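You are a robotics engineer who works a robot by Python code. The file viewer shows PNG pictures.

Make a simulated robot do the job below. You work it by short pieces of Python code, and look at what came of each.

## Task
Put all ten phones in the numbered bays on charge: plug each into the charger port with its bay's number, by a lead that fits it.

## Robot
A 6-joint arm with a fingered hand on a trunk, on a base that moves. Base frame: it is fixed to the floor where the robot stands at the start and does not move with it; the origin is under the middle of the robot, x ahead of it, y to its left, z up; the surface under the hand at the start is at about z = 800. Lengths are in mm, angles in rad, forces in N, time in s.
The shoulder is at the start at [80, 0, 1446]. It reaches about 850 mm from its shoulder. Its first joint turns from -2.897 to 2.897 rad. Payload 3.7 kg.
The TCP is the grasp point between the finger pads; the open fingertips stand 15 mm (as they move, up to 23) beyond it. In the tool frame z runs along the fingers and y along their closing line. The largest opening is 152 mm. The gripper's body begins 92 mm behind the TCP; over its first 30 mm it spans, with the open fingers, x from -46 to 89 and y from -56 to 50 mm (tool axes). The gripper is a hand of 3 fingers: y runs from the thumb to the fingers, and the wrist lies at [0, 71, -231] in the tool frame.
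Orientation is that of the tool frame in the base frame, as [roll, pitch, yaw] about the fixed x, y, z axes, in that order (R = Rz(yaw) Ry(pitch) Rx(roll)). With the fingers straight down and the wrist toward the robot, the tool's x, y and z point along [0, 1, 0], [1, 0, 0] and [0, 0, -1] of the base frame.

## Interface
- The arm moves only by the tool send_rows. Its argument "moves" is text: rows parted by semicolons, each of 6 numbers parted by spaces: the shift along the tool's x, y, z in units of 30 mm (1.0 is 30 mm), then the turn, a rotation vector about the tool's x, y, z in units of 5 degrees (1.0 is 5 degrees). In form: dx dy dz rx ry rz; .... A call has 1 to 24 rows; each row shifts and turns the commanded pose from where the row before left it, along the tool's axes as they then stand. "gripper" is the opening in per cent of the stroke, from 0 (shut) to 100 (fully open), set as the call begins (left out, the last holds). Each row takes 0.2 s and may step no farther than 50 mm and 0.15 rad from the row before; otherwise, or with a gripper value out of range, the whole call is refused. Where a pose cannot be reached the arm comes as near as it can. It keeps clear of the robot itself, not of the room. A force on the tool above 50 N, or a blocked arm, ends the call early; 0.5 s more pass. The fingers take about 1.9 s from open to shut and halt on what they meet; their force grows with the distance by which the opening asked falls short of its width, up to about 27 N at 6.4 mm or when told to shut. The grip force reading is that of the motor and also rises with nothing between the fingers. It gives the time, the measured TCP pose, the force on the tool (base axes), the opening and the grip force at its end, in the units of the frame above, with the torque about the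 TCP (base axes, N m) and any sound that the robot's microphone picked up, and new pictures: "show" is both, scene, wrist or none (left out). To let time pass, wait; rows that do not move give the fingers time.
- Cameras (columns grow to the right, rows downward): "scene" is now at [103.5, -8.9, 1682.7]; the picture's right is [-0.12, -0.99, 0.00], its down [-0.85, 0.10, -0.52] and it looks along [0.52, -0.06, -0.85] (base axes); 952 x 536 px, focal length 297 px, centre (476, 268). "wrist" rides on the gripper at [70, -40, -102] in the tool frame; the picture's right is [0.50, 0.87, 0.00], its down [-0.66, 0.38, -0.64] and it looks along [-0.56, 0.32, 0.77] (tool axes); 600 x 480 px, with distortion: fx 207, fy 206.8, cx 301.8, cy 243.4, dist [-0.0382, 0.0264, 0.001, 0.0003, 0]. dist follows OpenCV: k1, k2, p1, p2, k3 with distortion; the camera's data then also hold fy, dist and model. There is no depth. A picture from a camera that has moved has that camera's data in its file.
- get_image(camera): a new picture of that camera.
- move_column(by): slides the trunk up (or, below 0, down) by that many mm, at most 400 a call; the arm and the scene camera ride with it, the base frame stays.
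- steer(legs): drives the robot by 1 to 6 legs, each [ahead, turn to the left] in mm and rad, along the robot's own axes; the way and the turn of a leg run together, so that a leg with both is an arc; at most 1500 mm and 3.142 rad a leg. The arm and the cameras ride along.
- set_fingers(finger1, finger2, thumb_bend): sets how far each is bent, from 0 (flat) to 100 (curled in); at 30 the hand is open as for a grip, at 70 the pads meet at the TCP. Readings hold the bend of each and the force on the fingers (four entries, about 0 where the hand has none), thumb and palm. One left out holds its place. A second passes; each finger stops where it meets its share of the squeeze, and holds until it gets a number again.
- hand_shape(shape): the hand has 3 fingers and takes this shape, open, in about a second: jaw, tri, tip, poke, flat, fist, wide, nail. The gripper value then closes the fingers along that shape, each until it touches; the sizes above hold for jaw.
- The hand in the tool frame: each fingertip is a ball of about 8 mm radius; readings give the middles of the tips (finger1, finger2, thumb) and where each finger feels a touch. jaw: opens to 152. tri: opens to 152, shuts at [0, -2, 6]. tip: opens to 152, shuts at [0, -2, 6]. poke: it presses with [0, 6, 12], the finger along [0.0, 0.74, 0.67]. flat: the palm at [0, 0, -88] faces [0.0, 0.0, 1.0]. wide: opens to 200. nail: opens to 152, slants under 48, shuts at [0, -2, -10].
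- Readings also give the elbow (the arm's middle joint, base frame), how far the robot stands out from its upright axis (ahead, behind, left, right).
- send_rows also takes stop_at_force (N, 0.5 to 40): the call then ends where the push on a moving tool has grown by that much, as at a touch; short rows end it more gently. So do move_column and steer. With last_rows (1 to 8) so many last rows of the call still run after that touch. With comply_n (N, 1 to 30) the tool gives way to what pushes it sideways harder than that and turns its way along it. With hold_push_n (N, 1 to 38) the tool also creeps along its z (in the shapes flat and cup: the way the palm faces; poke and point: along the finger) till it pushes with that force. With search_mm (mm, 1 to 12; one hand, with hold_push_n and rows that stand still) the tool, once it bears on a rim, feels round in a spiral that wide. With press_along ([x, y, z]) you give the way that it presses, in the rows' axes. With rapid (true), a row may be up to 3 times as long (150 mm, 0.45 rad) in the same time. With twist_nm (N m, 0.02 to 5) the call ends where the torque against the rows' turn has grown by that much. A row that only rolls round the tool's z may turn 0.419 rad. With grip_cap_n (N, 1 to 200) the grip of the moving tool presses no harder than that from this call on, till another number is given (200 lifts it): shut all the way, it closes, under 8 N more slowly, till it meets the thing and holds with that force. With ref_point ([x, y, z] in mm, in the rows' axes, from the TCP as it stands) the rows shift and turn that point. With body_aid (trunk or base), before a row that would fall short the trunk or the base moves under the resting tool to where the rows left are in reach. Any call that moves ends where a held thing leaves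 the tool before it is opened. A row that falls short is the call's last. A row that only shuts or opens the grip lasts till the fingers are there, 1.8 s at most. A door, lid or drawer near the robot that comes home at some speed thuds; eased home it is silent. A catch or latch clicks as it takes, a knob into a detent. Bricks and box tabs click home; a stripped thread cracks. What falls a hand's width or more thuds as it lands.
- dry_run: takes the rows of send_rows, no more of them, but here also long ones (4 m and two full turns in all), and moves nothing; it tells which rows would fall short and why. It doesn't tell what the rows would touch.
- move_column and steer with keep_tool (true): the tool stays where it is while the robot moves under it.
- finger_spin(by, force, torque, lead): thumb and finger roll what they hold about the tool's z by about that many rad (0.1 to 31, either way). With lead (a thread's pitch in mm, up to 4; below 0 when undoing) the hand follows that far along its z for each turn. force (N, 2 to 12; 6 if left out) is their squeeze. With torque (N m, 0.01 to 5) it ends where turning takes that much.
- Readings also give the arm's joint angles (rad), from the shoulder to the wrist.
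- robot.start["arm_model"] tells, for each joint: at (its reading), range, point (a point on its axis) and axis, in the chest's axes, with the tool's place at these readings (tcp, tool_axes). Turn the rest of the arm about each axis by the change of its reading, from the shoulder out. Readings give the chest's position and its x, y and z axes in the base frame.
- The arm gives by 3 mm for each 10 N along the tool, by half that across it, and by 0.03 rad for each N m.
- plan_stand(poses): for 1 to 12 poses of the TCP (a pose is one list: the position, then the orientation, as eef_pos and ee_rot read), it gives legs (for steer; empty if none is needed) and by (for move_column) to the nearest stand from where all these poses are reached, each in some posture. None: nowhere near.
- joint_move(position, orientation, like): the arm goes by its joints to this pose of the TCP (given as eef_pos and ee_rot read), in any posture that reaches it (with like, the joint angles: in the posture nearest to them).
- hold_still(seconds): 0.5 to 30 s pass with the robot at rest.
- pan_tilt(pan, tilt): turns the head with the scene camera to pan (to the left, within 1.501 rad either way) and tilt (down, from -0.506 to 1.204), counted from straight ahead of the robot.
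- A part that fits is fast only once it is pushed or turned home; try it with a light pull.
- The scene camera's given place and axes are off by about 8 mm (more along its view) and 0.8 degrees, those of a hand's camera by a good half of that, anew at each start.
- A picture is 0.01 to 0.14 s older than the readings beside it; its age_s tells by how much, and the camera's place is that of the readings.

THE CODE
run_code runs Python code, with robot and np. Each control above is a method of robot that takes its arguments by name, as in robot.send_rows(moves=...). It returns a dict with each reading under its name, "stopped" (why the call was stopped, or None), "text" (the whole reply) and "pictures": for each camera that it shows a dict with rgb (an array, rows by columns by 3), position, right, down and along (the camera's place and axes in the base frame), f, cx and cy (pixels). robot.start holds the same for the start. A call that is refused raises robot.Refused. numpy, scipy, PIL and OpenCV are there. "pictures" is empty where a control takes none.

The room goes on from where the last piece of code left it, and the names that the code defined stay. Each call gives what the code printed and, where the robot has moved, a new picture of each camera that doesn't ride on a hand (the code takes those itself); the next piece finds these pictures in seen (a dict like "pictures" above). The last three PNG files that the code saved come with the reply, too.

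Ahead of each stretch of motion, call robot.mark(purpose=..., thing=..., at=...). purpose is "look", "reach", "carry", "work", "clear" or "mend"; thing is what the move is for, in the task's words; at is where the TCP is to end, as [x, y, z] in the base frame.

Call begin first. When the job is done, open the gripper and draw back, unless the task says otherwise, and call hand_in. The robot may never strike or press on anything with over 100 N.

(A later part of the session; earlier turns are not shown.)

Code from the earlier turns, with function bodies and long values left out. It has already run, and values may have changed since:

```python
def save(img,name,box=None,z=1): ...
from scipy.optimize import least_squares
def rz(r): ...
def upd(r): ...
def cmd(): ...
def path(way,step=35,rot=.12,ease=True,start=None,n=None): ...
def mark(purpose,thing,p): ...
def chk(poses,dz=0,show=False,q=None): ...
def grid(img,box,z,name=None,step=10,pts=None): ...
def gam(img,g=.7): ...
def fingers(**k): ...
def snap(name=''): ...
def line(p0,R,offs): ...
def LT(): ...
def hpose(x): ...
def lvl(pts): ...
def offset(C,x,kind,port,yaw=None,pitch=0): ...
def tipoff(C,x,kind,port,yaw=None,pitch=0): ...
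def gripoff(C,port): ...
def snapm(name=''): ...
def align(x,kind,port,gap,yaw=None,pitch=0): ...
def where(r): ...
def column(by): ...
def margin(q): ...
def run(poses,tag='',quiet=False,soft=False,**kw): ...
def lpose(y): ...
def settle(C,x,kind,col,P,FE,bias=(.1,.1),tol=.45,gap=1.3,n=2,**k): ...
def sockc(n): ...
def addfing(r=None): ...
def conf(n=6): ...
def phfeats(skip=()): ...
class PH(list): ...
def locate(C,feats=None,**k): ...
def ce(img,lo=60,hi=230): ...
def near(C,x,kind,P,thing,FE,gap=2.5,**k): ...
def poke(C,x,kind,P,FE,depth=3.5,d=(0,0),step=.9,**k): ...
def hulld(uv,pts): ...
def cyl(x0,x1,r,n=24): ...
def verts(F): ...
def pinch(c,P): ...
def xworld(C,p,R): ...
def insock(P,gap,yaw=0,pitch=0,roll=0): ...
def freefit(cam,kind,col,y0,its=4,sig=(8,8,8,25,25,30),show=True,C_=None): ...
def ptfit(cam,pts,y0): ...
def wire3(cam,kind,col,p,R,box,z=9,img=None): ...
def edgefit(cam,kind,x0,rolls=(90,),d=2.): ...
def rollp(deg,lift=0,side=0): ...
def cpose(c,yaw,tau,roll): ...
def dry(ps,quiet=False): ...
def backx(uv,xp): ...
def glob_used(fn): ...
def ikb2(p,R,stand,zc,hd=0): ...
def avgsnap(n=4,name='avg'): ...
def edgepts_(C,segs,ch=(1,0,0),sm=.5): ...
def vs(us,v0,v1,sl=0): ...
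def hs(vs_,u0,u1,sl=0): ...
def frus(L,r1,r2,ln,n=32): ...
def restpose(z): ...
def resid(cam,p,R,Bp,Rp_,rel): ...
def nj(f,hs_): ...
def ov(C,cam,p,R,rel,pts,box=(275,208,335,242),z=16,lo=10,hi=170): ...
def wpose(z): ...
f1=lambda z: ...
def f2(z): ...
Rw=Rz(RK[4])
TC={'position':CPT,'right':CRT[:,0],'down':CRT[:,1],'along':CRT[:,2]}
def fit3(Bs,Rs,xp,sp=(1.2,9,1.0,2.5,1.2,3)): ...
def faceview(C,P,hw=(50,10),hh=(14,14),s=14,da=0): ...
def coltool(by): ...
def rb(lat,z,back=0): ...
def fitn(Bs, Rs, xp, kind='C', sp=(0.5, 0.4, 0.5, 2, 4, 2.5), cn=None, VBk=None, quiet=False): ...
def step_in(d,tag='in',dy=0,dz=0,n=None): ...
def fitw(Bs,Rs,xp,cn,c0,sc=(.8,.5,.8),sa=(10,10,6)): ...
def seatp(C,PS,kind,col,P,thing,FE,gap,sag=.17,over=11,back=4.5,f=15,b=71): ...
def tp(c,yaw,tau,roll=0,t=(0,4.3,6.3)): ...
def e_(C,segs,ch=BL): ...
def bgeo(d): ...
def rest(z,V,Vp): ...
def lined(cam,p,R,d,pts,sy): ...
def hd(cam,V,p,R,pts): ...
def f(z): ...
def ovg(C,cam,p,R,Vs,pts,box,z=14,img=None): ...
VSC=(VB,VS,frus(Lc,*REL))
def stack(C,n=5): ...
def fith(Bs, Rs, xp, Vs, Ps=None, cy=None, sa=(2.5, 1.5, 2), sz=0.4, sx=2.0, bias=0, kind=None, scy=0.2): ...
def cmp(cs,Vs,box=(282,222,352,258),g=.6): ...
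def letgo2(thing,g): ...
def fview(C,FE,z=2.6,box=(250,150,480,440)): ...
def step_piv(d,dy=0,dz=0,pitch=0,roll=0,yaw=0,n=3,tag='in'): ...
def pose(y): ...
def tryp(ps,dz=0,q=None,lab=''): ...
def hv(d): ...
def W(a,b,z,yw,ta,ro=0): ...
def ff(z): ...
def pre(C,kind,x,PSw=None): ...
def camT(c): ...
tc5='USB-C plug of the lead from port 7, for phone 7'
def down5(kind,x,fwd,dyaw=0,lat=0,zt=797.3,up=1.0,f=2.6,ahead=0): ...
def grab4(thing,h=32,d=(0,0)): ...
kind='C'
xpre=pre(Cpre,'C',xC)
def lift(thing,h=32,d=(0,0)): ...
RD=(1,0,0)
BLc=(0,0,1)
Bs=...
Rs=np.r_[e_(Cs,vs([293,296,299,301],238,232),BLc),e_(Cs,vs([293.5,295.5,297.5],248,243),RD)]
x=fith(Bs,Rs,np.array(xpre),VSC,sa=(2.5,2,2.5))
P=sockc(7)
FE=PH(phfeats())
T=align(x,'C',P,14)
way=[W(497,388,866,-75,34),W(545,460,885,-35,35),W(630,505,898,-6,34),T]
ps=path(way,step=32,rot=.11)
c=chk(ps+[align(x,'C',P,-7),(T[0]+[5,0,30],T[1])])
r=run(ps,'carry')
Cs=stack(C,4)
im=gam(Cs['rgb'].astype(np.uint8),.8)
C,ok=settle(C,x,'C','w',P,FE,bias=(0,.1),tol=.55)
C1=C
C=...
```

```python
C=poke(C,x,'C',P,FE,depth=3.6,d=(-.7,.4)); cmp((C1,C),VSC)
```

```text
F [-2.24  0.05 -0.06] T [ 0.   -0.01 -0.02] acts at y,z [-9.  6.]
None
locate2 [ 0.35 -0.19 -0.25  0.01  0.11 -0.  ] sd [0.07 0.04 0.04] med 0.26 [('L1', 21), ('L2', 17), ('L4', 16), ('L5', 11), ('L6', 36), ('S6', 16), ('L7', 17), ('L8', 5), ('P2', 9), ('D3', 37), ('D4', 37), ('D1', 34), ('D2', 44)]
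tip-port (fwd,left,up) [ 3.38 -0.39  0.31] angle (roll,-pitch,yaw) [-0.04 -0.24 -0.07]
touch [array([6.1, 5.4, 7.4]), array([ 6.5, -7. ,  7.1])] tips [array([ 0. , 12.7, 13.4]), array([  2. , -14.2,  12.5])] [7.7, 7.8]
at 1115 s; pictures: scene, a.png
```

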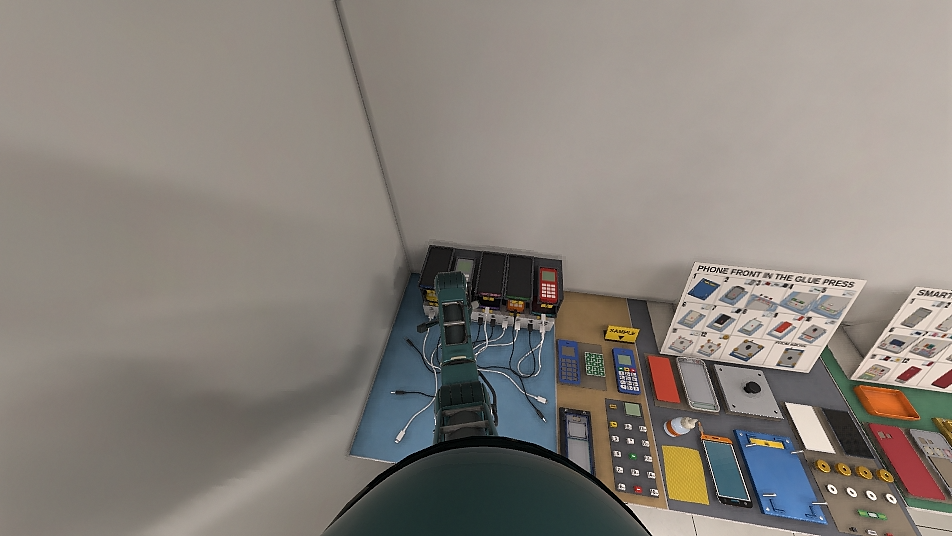

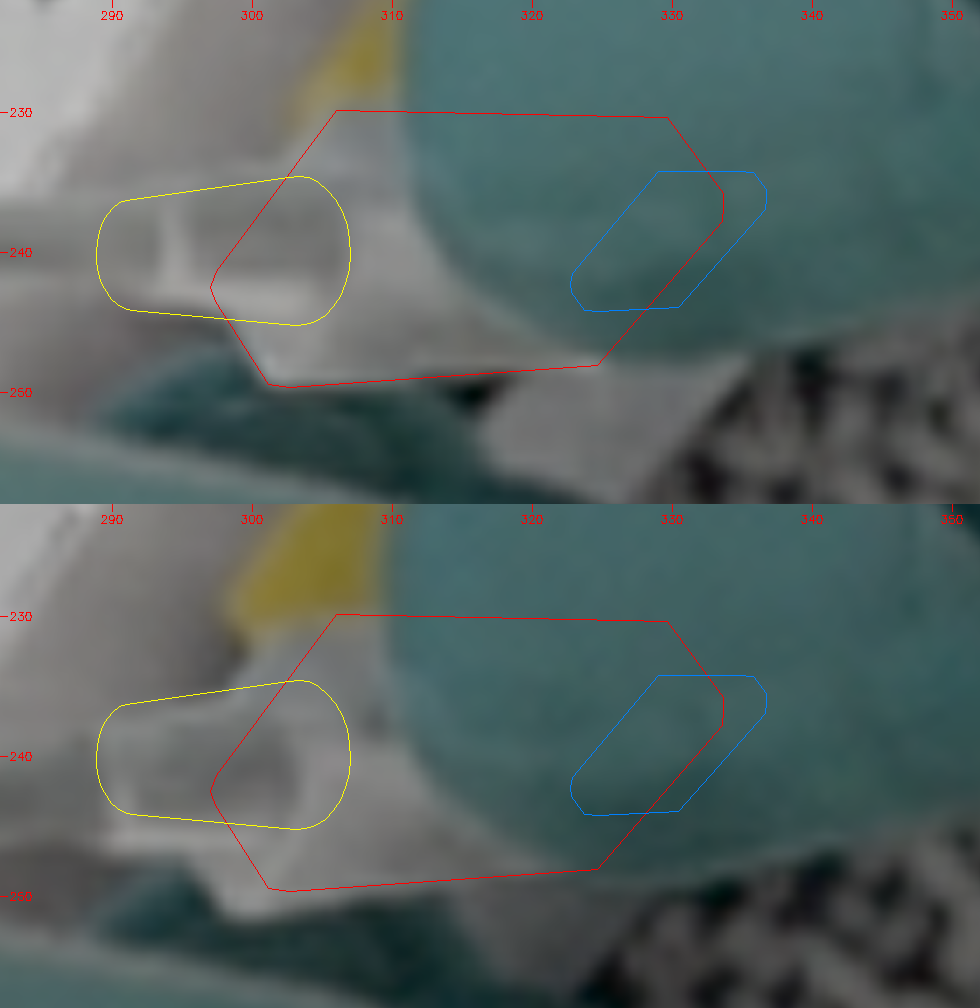

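```python
Cs=stack(C,6); im=ce(Cs['rgb'].astype(np.uint8),40,170)
save(np.vstack([grid(im,(282,222,352,258),14),grid(ce(C1['rgb'],40,200),(282,222,352,258),14)]),'b.png')
GR=(.33,.34,.33)
Bs=np.r_[e_(Cs,vs([301,304,307,310,313,316,319],254.5,248.5,-.1),RD),e_(Cs,hs([248,249.8],293,300,.8),RD),e_(Cs,vs([305,307],227,234),BLc),e_(Cs,hs([232.5,234],297,304),BLc)]
Rs=np.r_[e_(Cs,vs([290.5,292,293.5],250,244),RD)]
x1=fith(Bs,Rs,x+[-2,0,0,3,0,0],VSC,sa=(5,4,4),sx=3,cy=np.array([5.5,-.7,7.2]))
save(ovg(Cs,TC,*hpose(x1),VSC,np.r_[Bs,Rs],(282,222,352,258),img=im),'a.png'); offset(C,x1,'C',P)
```

```text
noise 1.1054776357334333
[17.17  0.02  6.5   3.04 -3.7  -0.76  0.64] tip [23.45  0.36  6.1 ] [0.4  0.72 0.63] was [23.75  0.04  6.45] [ 0.1 -0.2 -0.7 -0.3  0.2  3.3  0.  -0.1  0.1  0.3  0.2  0.  -0.1  0.2  0.1  0.1] [ 0.1 -0.5  0.8  0.2 -0.1 -0.2  4.3]
tip-port (fwd,left,up) [ 1.1   0.22 -0.19] angle (roll,-pitch,yaw) [-0.91 -0.05  3.69]
at 1115 s; pictures: b.png, a.png
```

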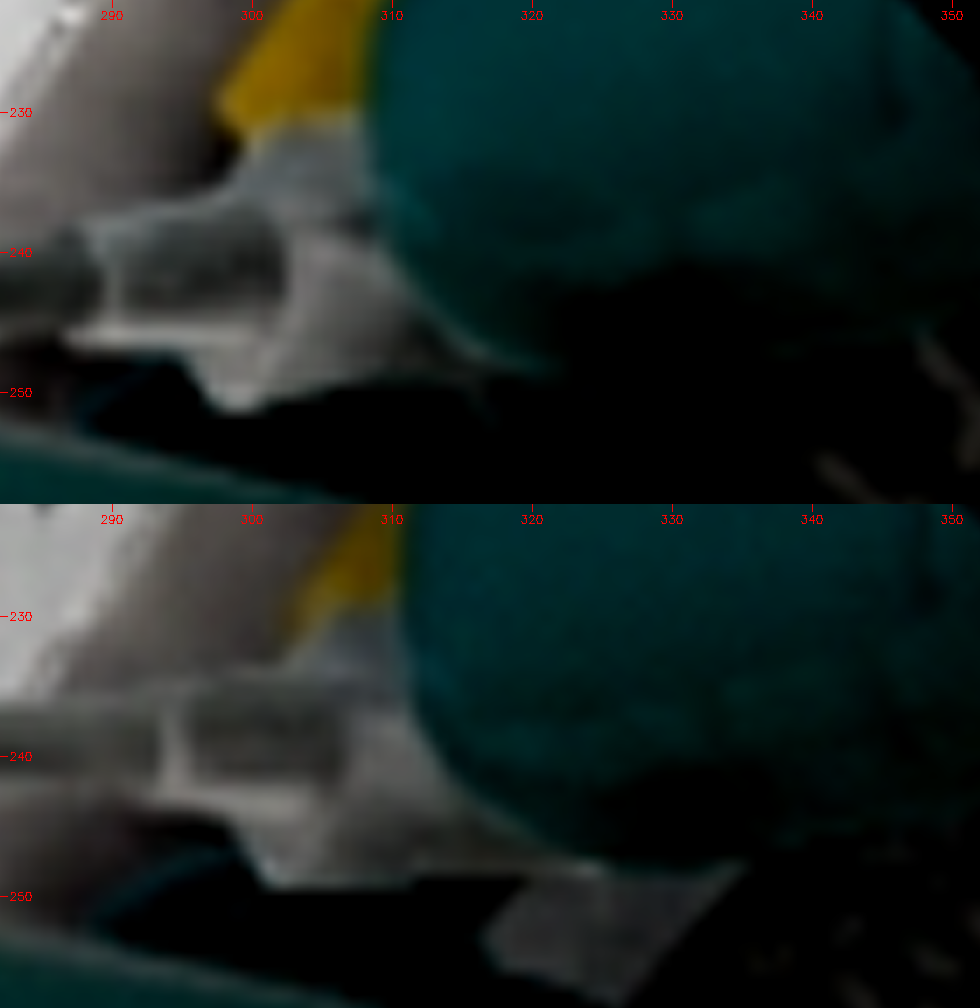

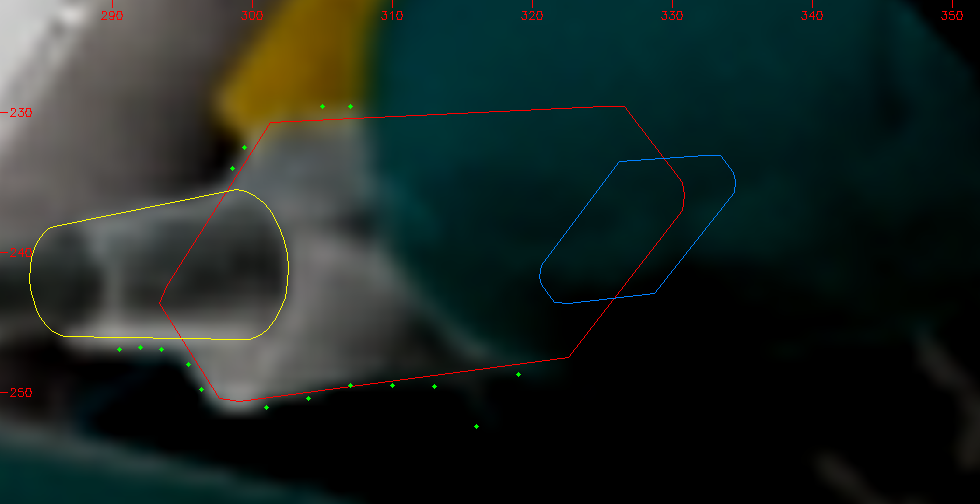

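```python
def step_in(d,tag='in',dy=0,dz=0,n=None,**kw):
    p,R=cmd(); n=n or max(1,int(np.ceil(abs(d)/1.0))); L=[np.array([d,dy,dz])*s for s in np.linspace(0,1,n+1)[1:]]; L+=[L[-1]]*3
    r=run(line(p,R,[Rw@q for q in L]),tag,quiet=True,**kw); where(r); print(r.get('heard'),r['finger forces'][:2],r['bend'][:2],lvl(r['touch'][:2]),lvl(r['fingertips'][:2]))
    C=snapm(tag); locate(C,FE,quiet=True); offset(C,x,kind,P); return C
x=x1.copy(); C1=C; C=step_in(1.8,dy=.2,dz=.1,grip_cap_n=8); cmp((C1,C),VSC)
```

```text
F [-1.93  0.29 -0.14] T [-0.01 -0.01  0.  ] acts at y,z [0. 4.]
None [5.5, 5.3] [73.0, 72.0] [array([4.9, 5.1, 7.3]), array([ 6.8, -7.3,  6.8])] [array([-0.3, 11.8, 12.4]), array([  1.1, -13.1,  12.2])]
tip-port (fwd,left,up) [ 2.13 -0.41 -0.39] angle (roll,-pitch,yaw) [-0.93  0.01  3.68]
at 1116 s; pictures: scene, a.png
```

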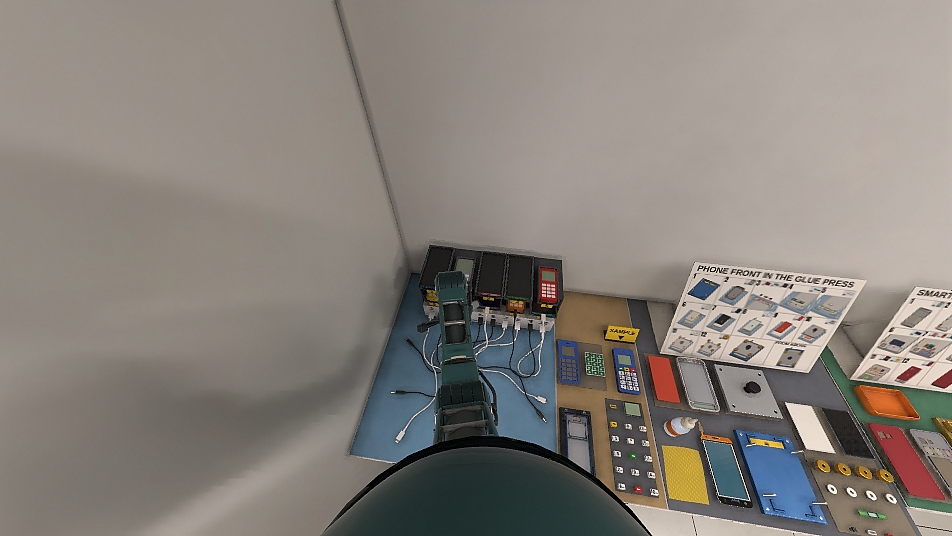

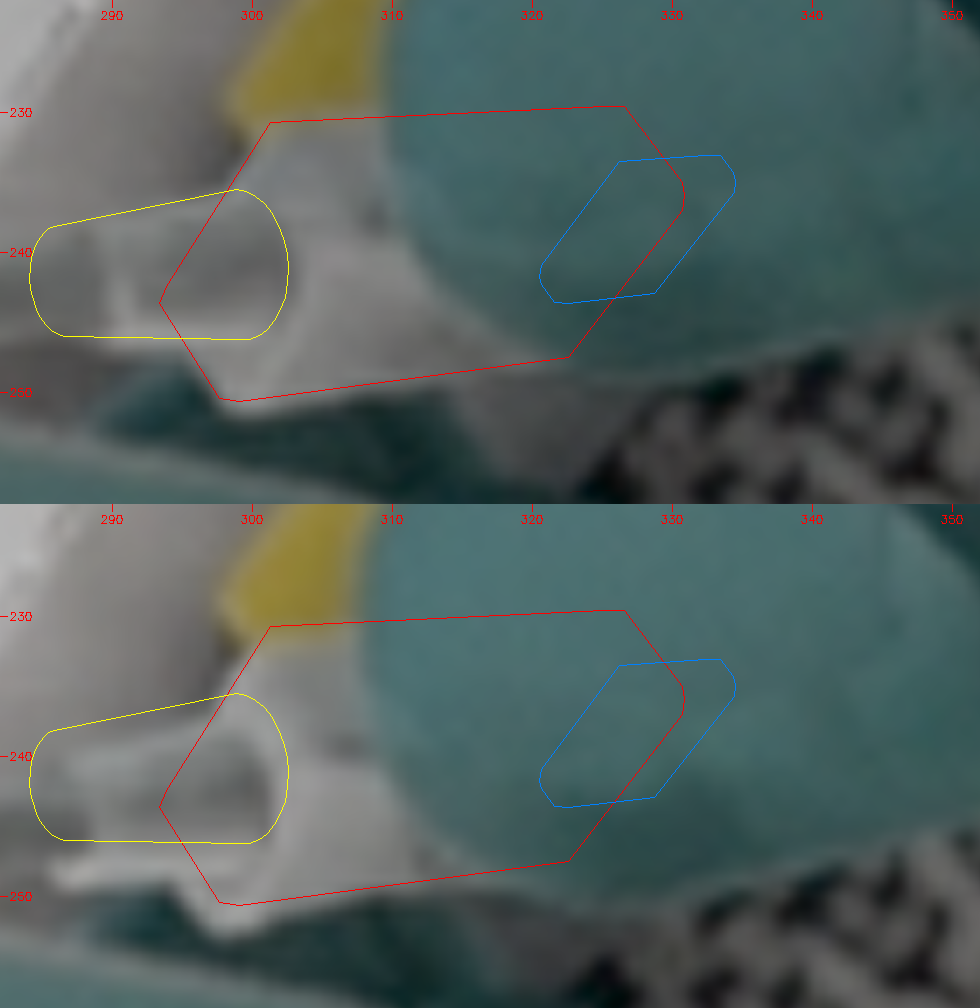

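```python
def firm(cap,n=4):
    p,R=cmd(); r=run([(p,R)]*n,'firm',quiet=True,grip_cap_n=cap); where(r); print(r['finger forces'][:2],r['bend'][:2],lvl([q for q in r['touch'][:2] if q is not None]),lvl(r['fingertips'][:2]))
    C=snapm('firm'); locate(C,FE,quiet=True); return C
C1=C; C=firm(21); cmp((C1,C),VSC)
```

```text
F [-2.33 -0.38 -0.14] T [ 0.01  0.   -0.01] acts at y,z [-4. -1.]
[5.6, 5.5] [73.0, 72.0] [array([4.9, 4.7, 7.3]), array([ 6.3, -7.8,  7.1])] [array([-0.3, 11.8, 12.4]), array([  1.7, -13.2,  13.6])]
at 1117 s; pictures: scene, a.png
```

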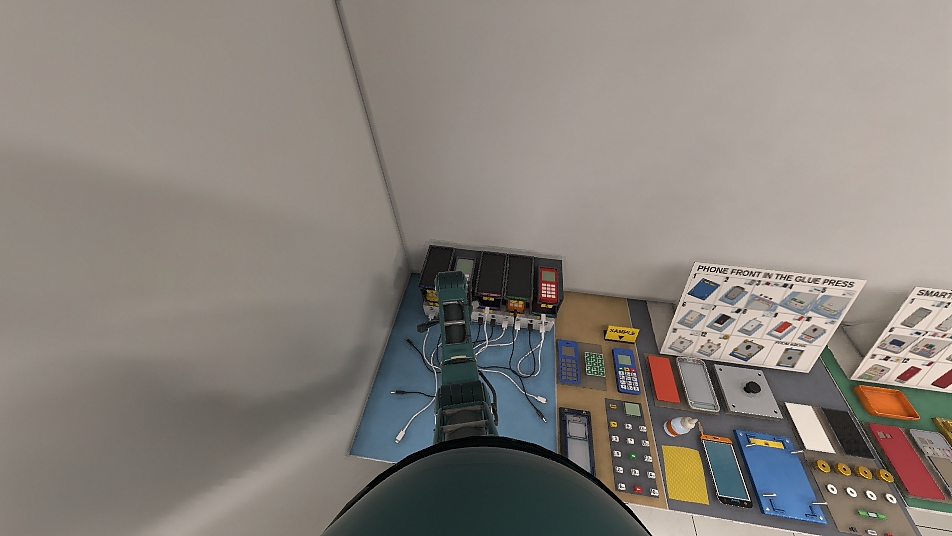

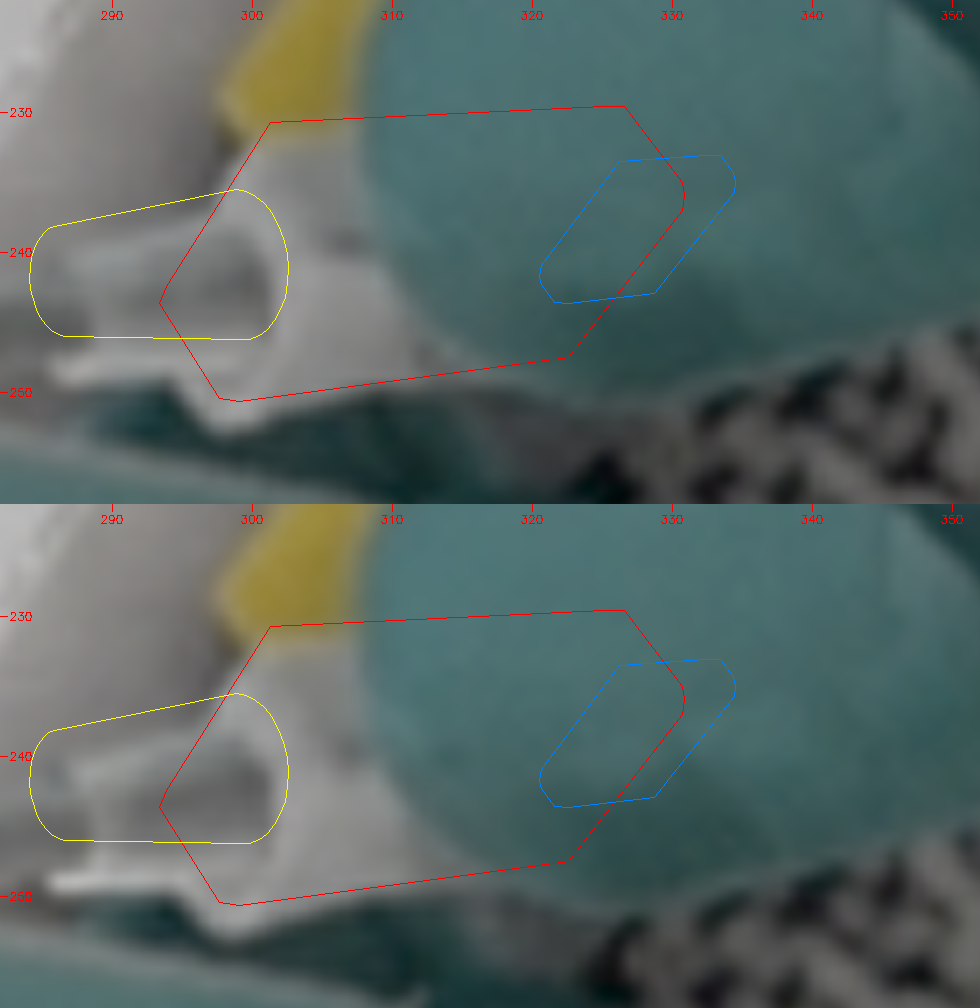

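```python
C1=C; r=fingers(finger1=100,finger2=100); where(r); print(lvl([q for q in r['touch'][:2] if q is not None]),lvl(r['fingertips'][:2]))
C=snapm('firm'); locate(C,FE,quiet=True); cmp((C1,C),VSC); offset(C,x,'C',P)
```

```text
fingers None [73.0, 71.0, 100.0] [(11.8, -7.8), (15.9, -5.3), (-29.0, -41.9)] [6.5, 6.4, 0.1, 0.0, 0.0, 0.0]
F [-2.67 -0.38  0.12] T [ 0.   -0.01  0.  ] acts at y,z [0. 5.]
[array([6.9, 4.2, 3.8]), array([ 8.7, -8.9,  2.9])] [array([ 1.6, 10. ,  9.9]), array([  4.2, -13.8,   8.5])]
tip-port (fwd,left,up) [ 2.14 -0.39 -0.25] angle (roll,-pitch,yaw) [-0.92 -0.02  3.68]
at 1118 s; pictures: scene, a.png
```

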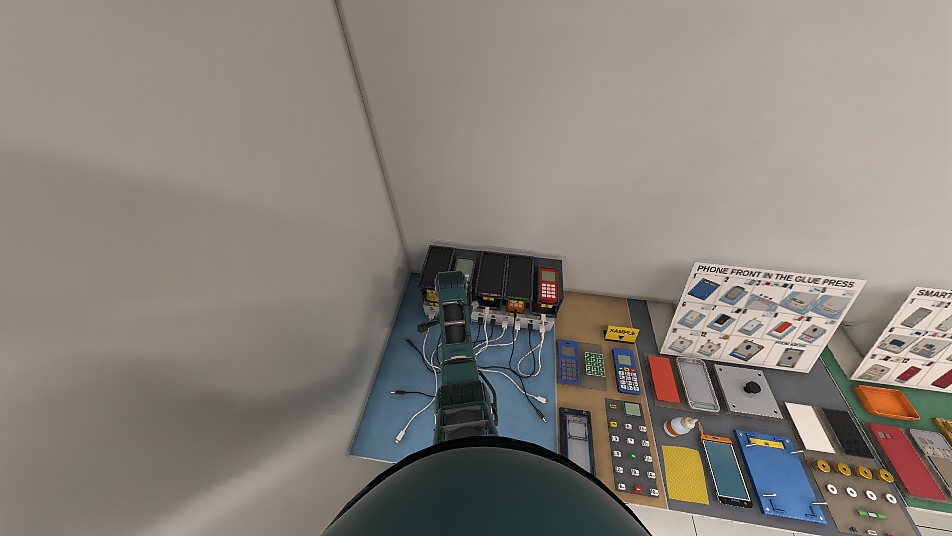

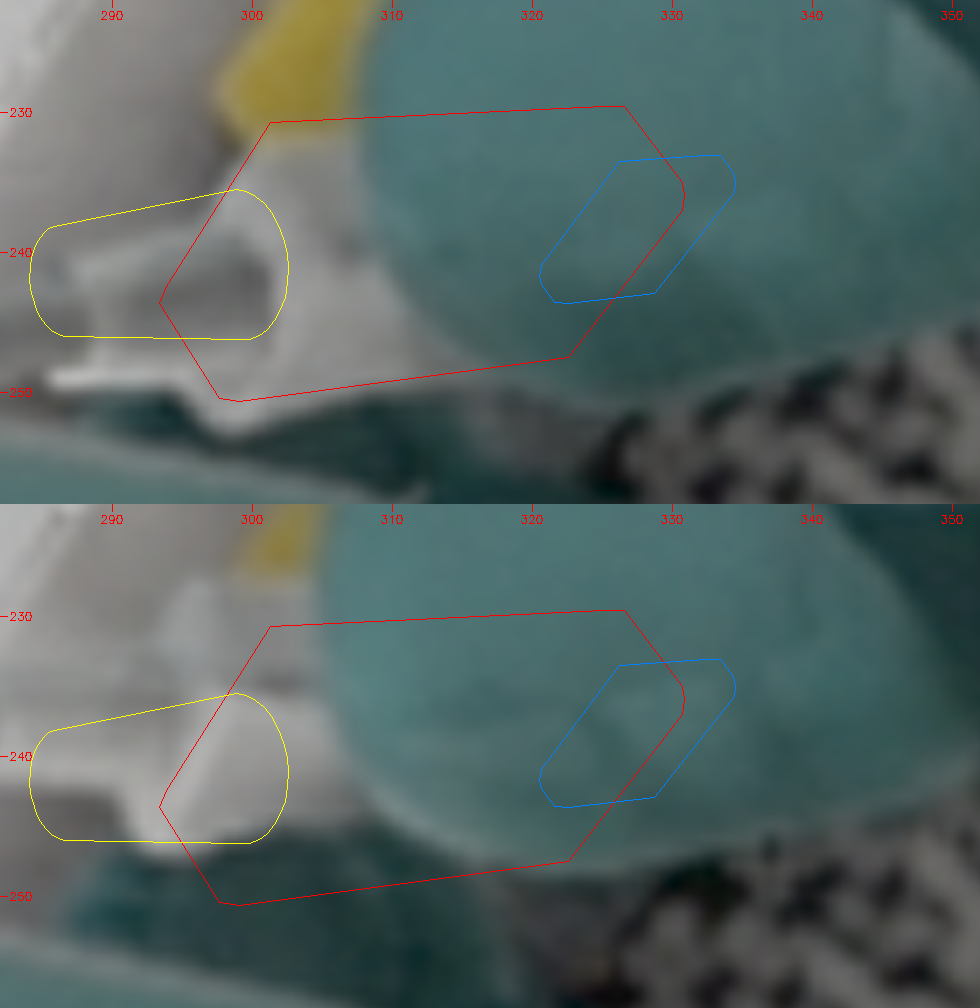

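```python
r=upd(robot.hold_still(seconds=.5)); where(r); print(r['finger forces'],r['bend'],rz(r),lvl([q for q in r['touch'][:2] if q is not None]),lvl(r['fingertips'][:2]))
C=snapm('firm'); locate(C,FE,quiet=True); Cs=stack(C,6); im=ce(Cs['rgb'].astype(np.uint8),50,190)
save(grid(im,(270,215,350,260),13),'a.png'); save(gam(C['rgb'],.8),'b.png',z=1.5)
```

```text
F [-2.47 -0.25  0.16] T [ 0.04  0.02 -0.03] acts at y,z [-12.  -8.]
[6.4, 6.2, 0.1, 0.0, 0.0, 0.1] [73.0, 71.0, 100.0] [(11.8, -7.8), (15.9, -5.3), (-29.0, -41.9)] [array([6.5, 4.7, 3.1]), array([ 8.5, -7.5,  3.2])] [array([ 1.6, 10. ,  9.9]), array([  4.2, -13.8,   8.5])]
noise 1.2538339773795044
at 1118 s; pictures: scene, a.png, b.png
```

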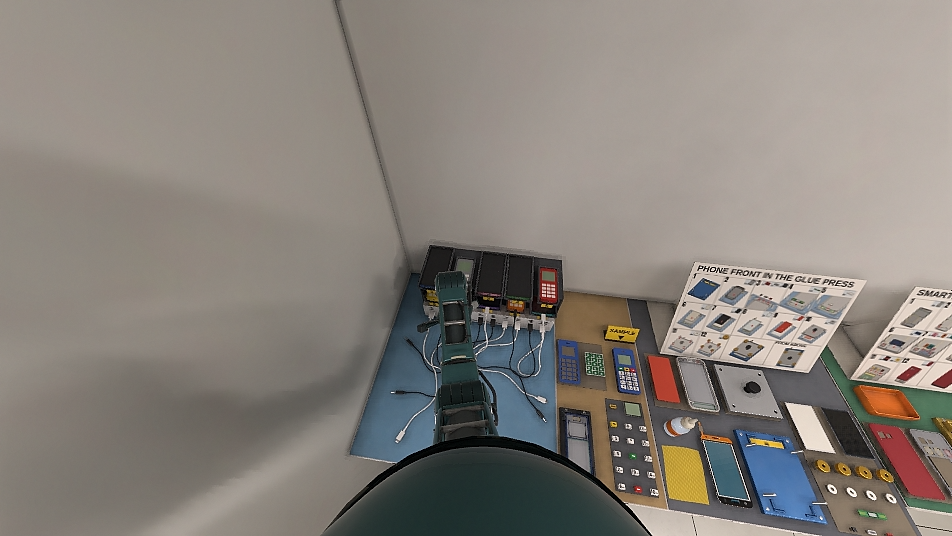

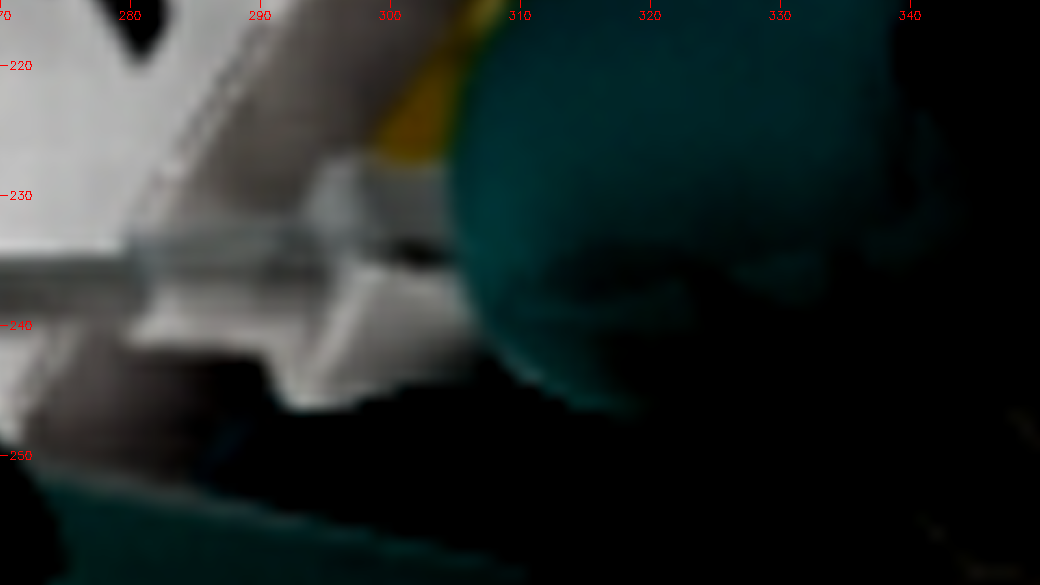

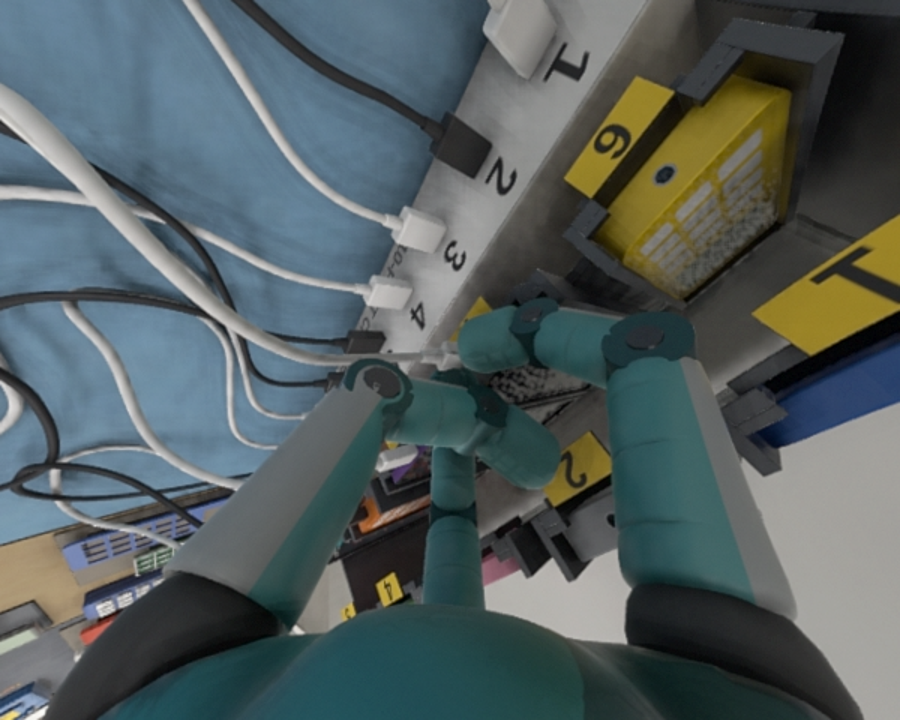

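```python
im=gam(Cs['rgb'].astype(np.uint8),.6)
Bs=np.r_[e_(Cs,vs([295.5,298,301,304,307],249,243,-.13),RD),e_(Cs,hs([243.5,245],287,293.5,.5),RD),e_(Cs,vs([300.5,303],224,230),BLc),e_(Cs,vs([296.5],224,231),BLc),e_(Cs,hs([229.5,231],290,297),BLc)]
Rs=np.r_[e_(Cs,vs([282,285,288],245,239),RD),e_(Cs,vs([288,291],229,235),BLc)]
cnn=np.array([7.6,-1.9,3.3])
def ff(z,wt):
    p,R=hpose(z[:6]); c=lpose(z[:6])[1].T@(cnn-z[:3]); e=np.r_[hd(TC,VSC[0],p,R,Bs),hd(TC,VSC[2],p,R,Rs)]; o=tipoff(C,z[:6],'C',P)
    return np.r_[(e-.25)/.25,c[1]/.3,c[2]/1.0,z[5]/8,o[1]*wt,o[2]*wt]
ims=[]
for wt in (0.01,2):
    g=lambda z:ff(z,wt); so=least_squares(g,[16,0,5,8,8,0],jac=nj(g,[.1,.1,.1,.3,.3,.3]),x_scale=[1,1,1,3,3,3],loss='soft_l1',f_scale=1.5); print(so.x.round(1),so.fun.round(1)); offset(C,so.x,'C',P); xf=so.x
    ims.append(ovg(Cs,TC,*hpose(xf),VSC,np.r_[Bs,Rs],(272,218,342,254),img=im))
save(np.vstack(ims),'a.png')
```

```text
[17.3  0.1  3.8 11.1  4.9  8.1] [ 3.5  0.9 -1.  -0.2 -1.3 -0.3  0.2 -0.9 -0.7  0.3  0.8 -1.1 -0.2 -0.   0.9  3.4  0.9 -0.1  0.4  1.   0.  -0. ]
tip-port (fwd,left,up) [ 2.27  0.59 -2.01] angle (roll,-pitch,yaw) [ 8.21 -7.7  12.32]
[17.3  0.2  4.2 11.7  6.1  8.5] [ 3.5  0.8 -1.3 -0.6 -1.8 -0.4  0.2 -0.5 -0.2  0.5  0.7 -1.1  0.3  0.3  1.1  3.2  0.8 -0.3  0.2  1.1  1.5 -3. ]
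tip-port (fwd,left,up) [ 2.18  0.76 -1.5 ] angle (roll,-pitch,yaw) [ 8.75 -8.86 13.04]
at 1118 s; pictures: a.png
```

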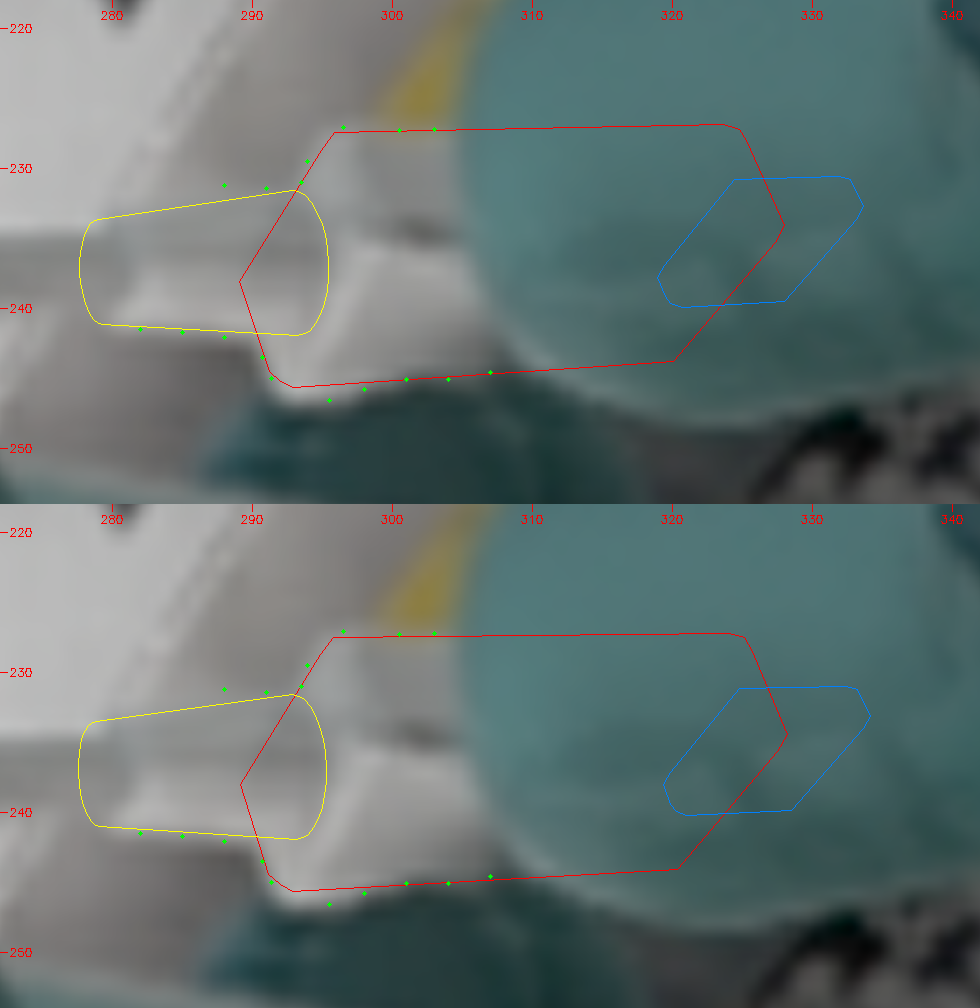

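```python
x=np.array([17.3,.1,4.0,11.4,5.5,8.3]); g=gripoff(C,P); print(g); Tt=C['T']; g2=Rw.T@(Tt[0]+Tt[1]@LT()@cnn-P); print(g2)
C1=C; C=step_in(.6,dy=-g2[1],dz=-g2[2],n=4); cmp((C1,C),VSC,box=(272,218,342,254)); print(gripoff(C,P))
```

```text
[-13.59  -2.3   -4.26]
[-13.49  -2.8   -4.07]
F [-3.06 -2.23  0.52] T [ 0.05 -0.   -0.09] acts at y,z [-29.   0.]
None [5.8, 8.2] [73.0, 71.0] [array([5.5, 3.7, 4.2]), array([ 8.2, -8.4,  3.6])] [array([ 1.6, 10. ,  9.9]), array([  4.2, -13.8,   8.5])]
tip-port (fwd,left,up) [2.71 2.45 2.76] angle (roll,-pitch,yaw) [ 8.45 -8.09 12.55]
[-13.76  -1.39   1.05]
at 1120 s; pictures: scene, a.png
```

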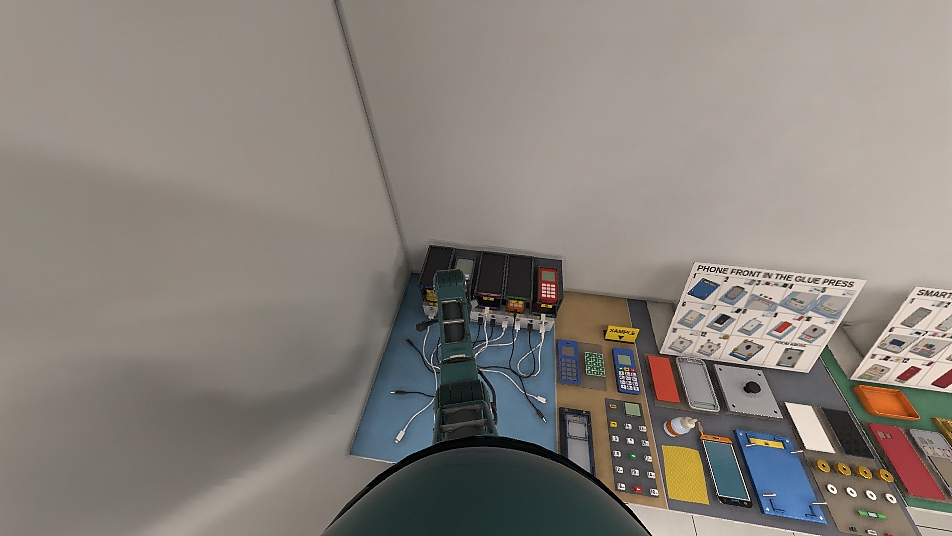

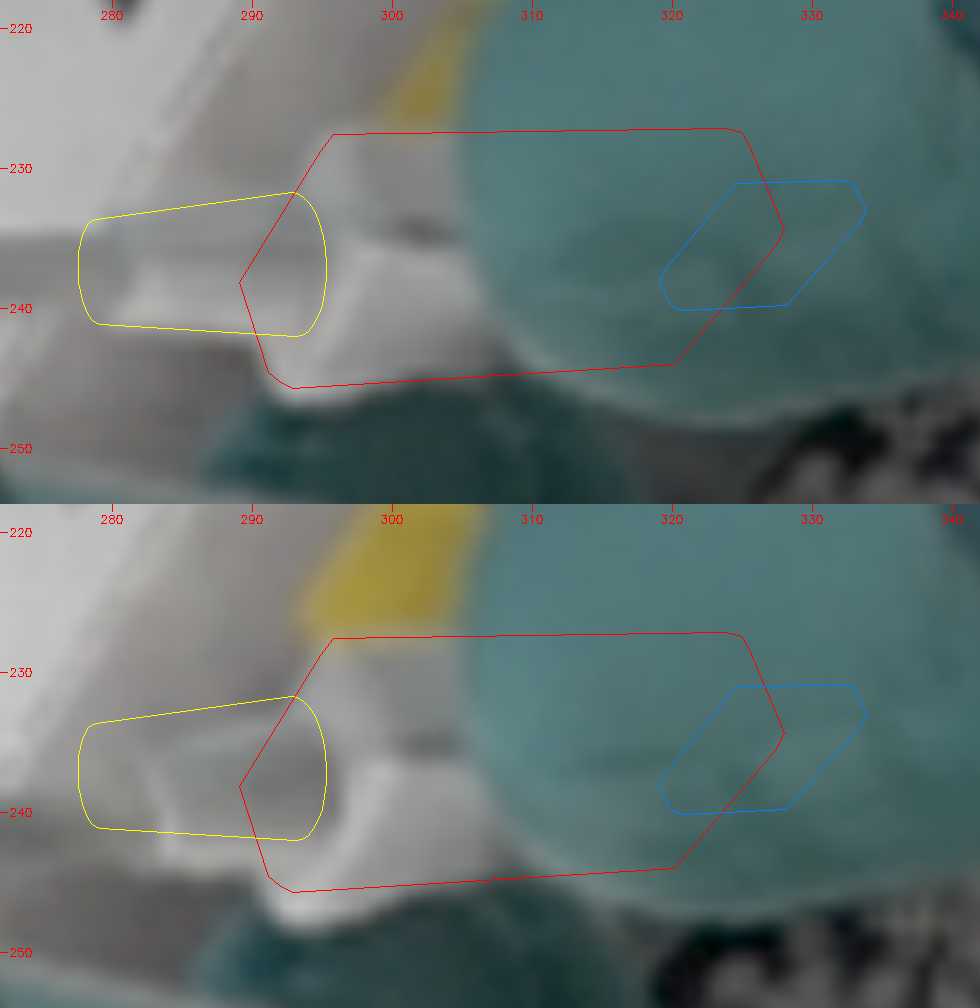

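```python
x=np.array([17.3,-.3,3.3,11,-7,5]); C1=C; C=step_piv(1.3,dy=-1.2,dz=-.6,yaw=-7,n=4); cmp((C1,C),VSC,box=(272,218,342,254)); print(gripoff(C,P)); save(gam(C['rgb'],.8),'b.png',z=1.5)
```

```text
F [-2.02 -1.51  0.49] T [-0.01 -0.06 -0.02] acts at y,z [-10.  29.]
None [6.2, 7.5] [73.0, 71.0] [array([6.5, 3.7, 3.4]), array([ 8.6, -8.2,  3.8])] [array([ 1.6, 10. ,  9.9]), array([  4.2, -13.8,   8.5])]
tip-port (fwd,left,up) [3.64 1.56 0.91] angle (roll,-pitch,yaw) [4.08 3.32 4.37]
[-12.57   0.23   0.88]
at 1121 s; pictures: scene, a.png, b.png
```

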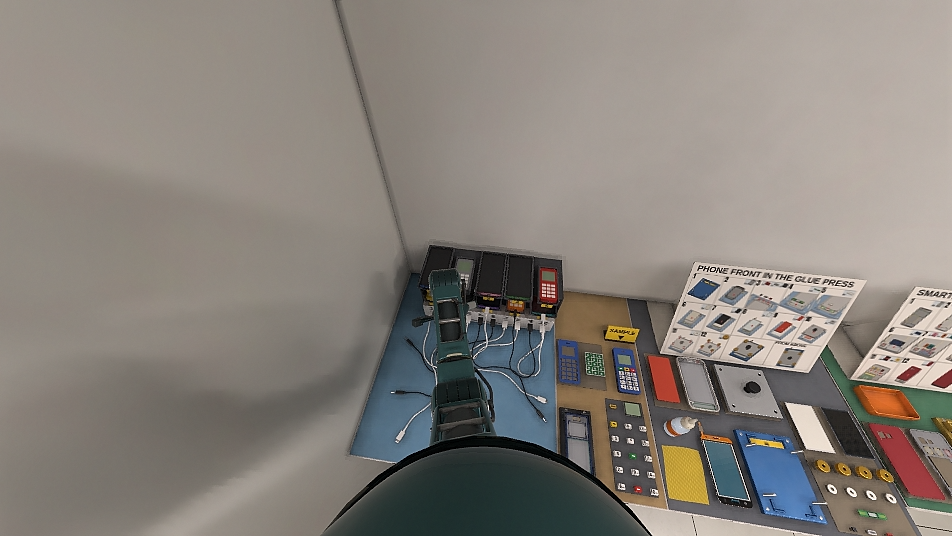

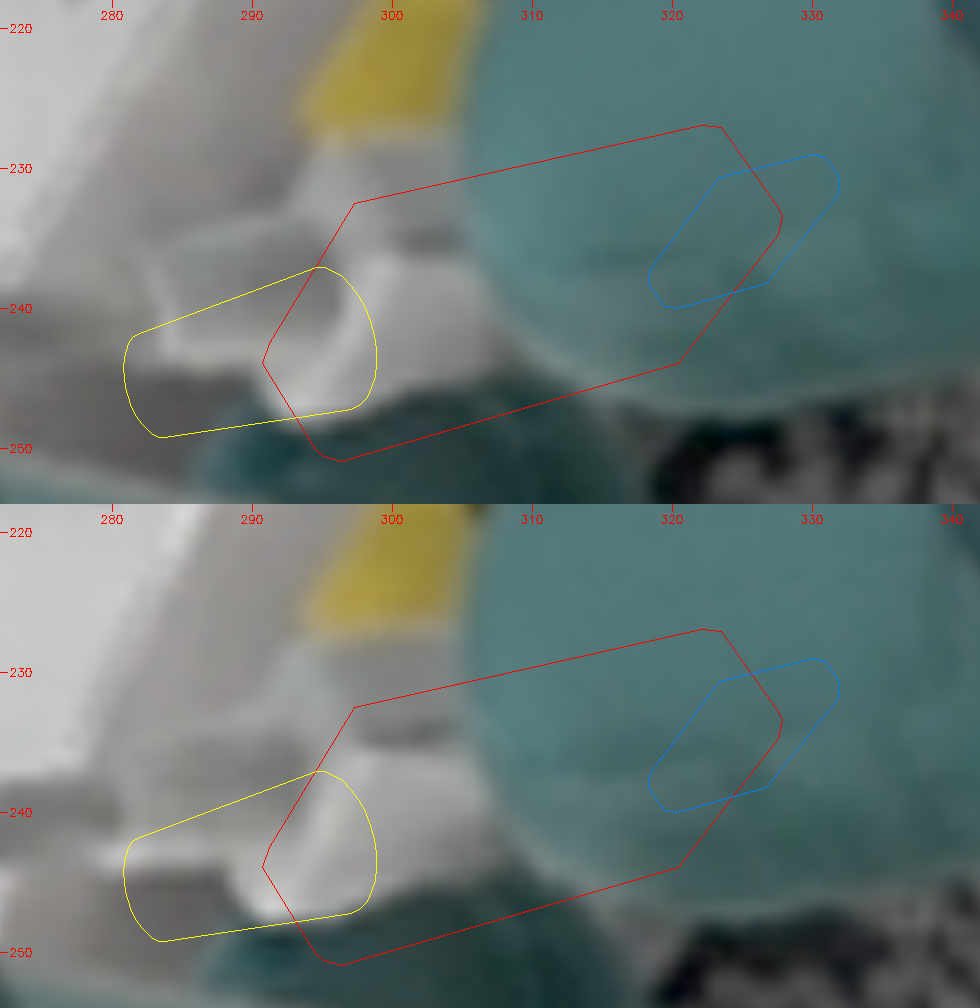

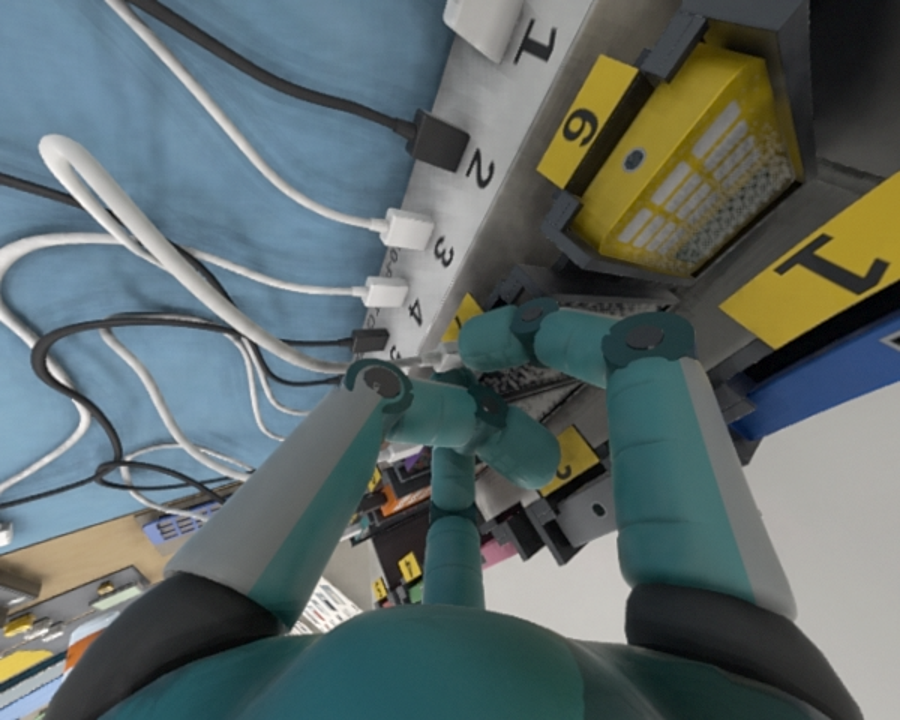

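```python
Cs=stack(C,6); im=gam(Cs['rgb'].astype(np.uint8),.6)
Bs=np.r_[e_(Cs,vs([294,297,300,303,306],250.5,244,-.15),RD),e_(Cs,hs([245,246.3],285,291.5,.5),RD),e_(Cs,vs([296.5,299,302],224,231),BLc),e_(Cs,hs([230,231.5],288,295),BLc)]
Rs=np.r_[e_(Cs,vs([281,283.5,286],247.5,241),RD)]
cnn=np.array([7.6,-2.1,3.5]); g=lambda z:ff(z,.01); so=least_squares(g,[16,0,4,8,3,0],jac=nj(g,[.1,.1,.1,.3,.3,.3]),x_scale=[1,1,1,3,3,3],loss='soft_l1',f_scale=1.5); print(so.x.round(1),so.fun.round(1)); x=so.x; offset(C,x,'C',P)
save(ovg(Cs,TC,*hpose(x),VSC,np.r_[Bs,Rs],(272,218,342,254),img=im),'b.png')
C1=C; C=step_in(-2.0,dy=0,dz=0,n=2); cmp((C1,C),VSC,box=(272,218,342,254))
```

```text
noise 3.0426944489983256
[ 13.6  -2.3   0.1  -1.1 -12.8  -4.6] [ 0.8  0.7 -0.9 -1.   0.5 -0.  -0.   0.3  0.6 -0.6  0.1 -0.1  0.4 -0.4 -0.1 -0.4  2.  -0.6 -0.  -0. ]
tip-port (fwd,left,up) [-0.16 -1.31 -3.2 ] angle (roll,-pitch,yaw) [-4.01  9.15 -7.19]
F [-0.57 -1.18  0.15] T [-0.01 -0.01  0.  ] acts at y,z [0. 8.]
None [4.8, 6.6] [73.0, 71.0] [array([6.1, 5.3, 3.3]), array([ 9. , -7.2,  4.3])] [array([2.1, 9.7, 9.8]), array([  4.2, -13.8,   8.5])]
tip-port (fwd,left,up) [-0.51 -0.63 -3.54] angle (roll,-pitch,yaw) [-4.02  9.17 -7.16]
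at 1123 s; pictures: scene, b.png, a.png
```

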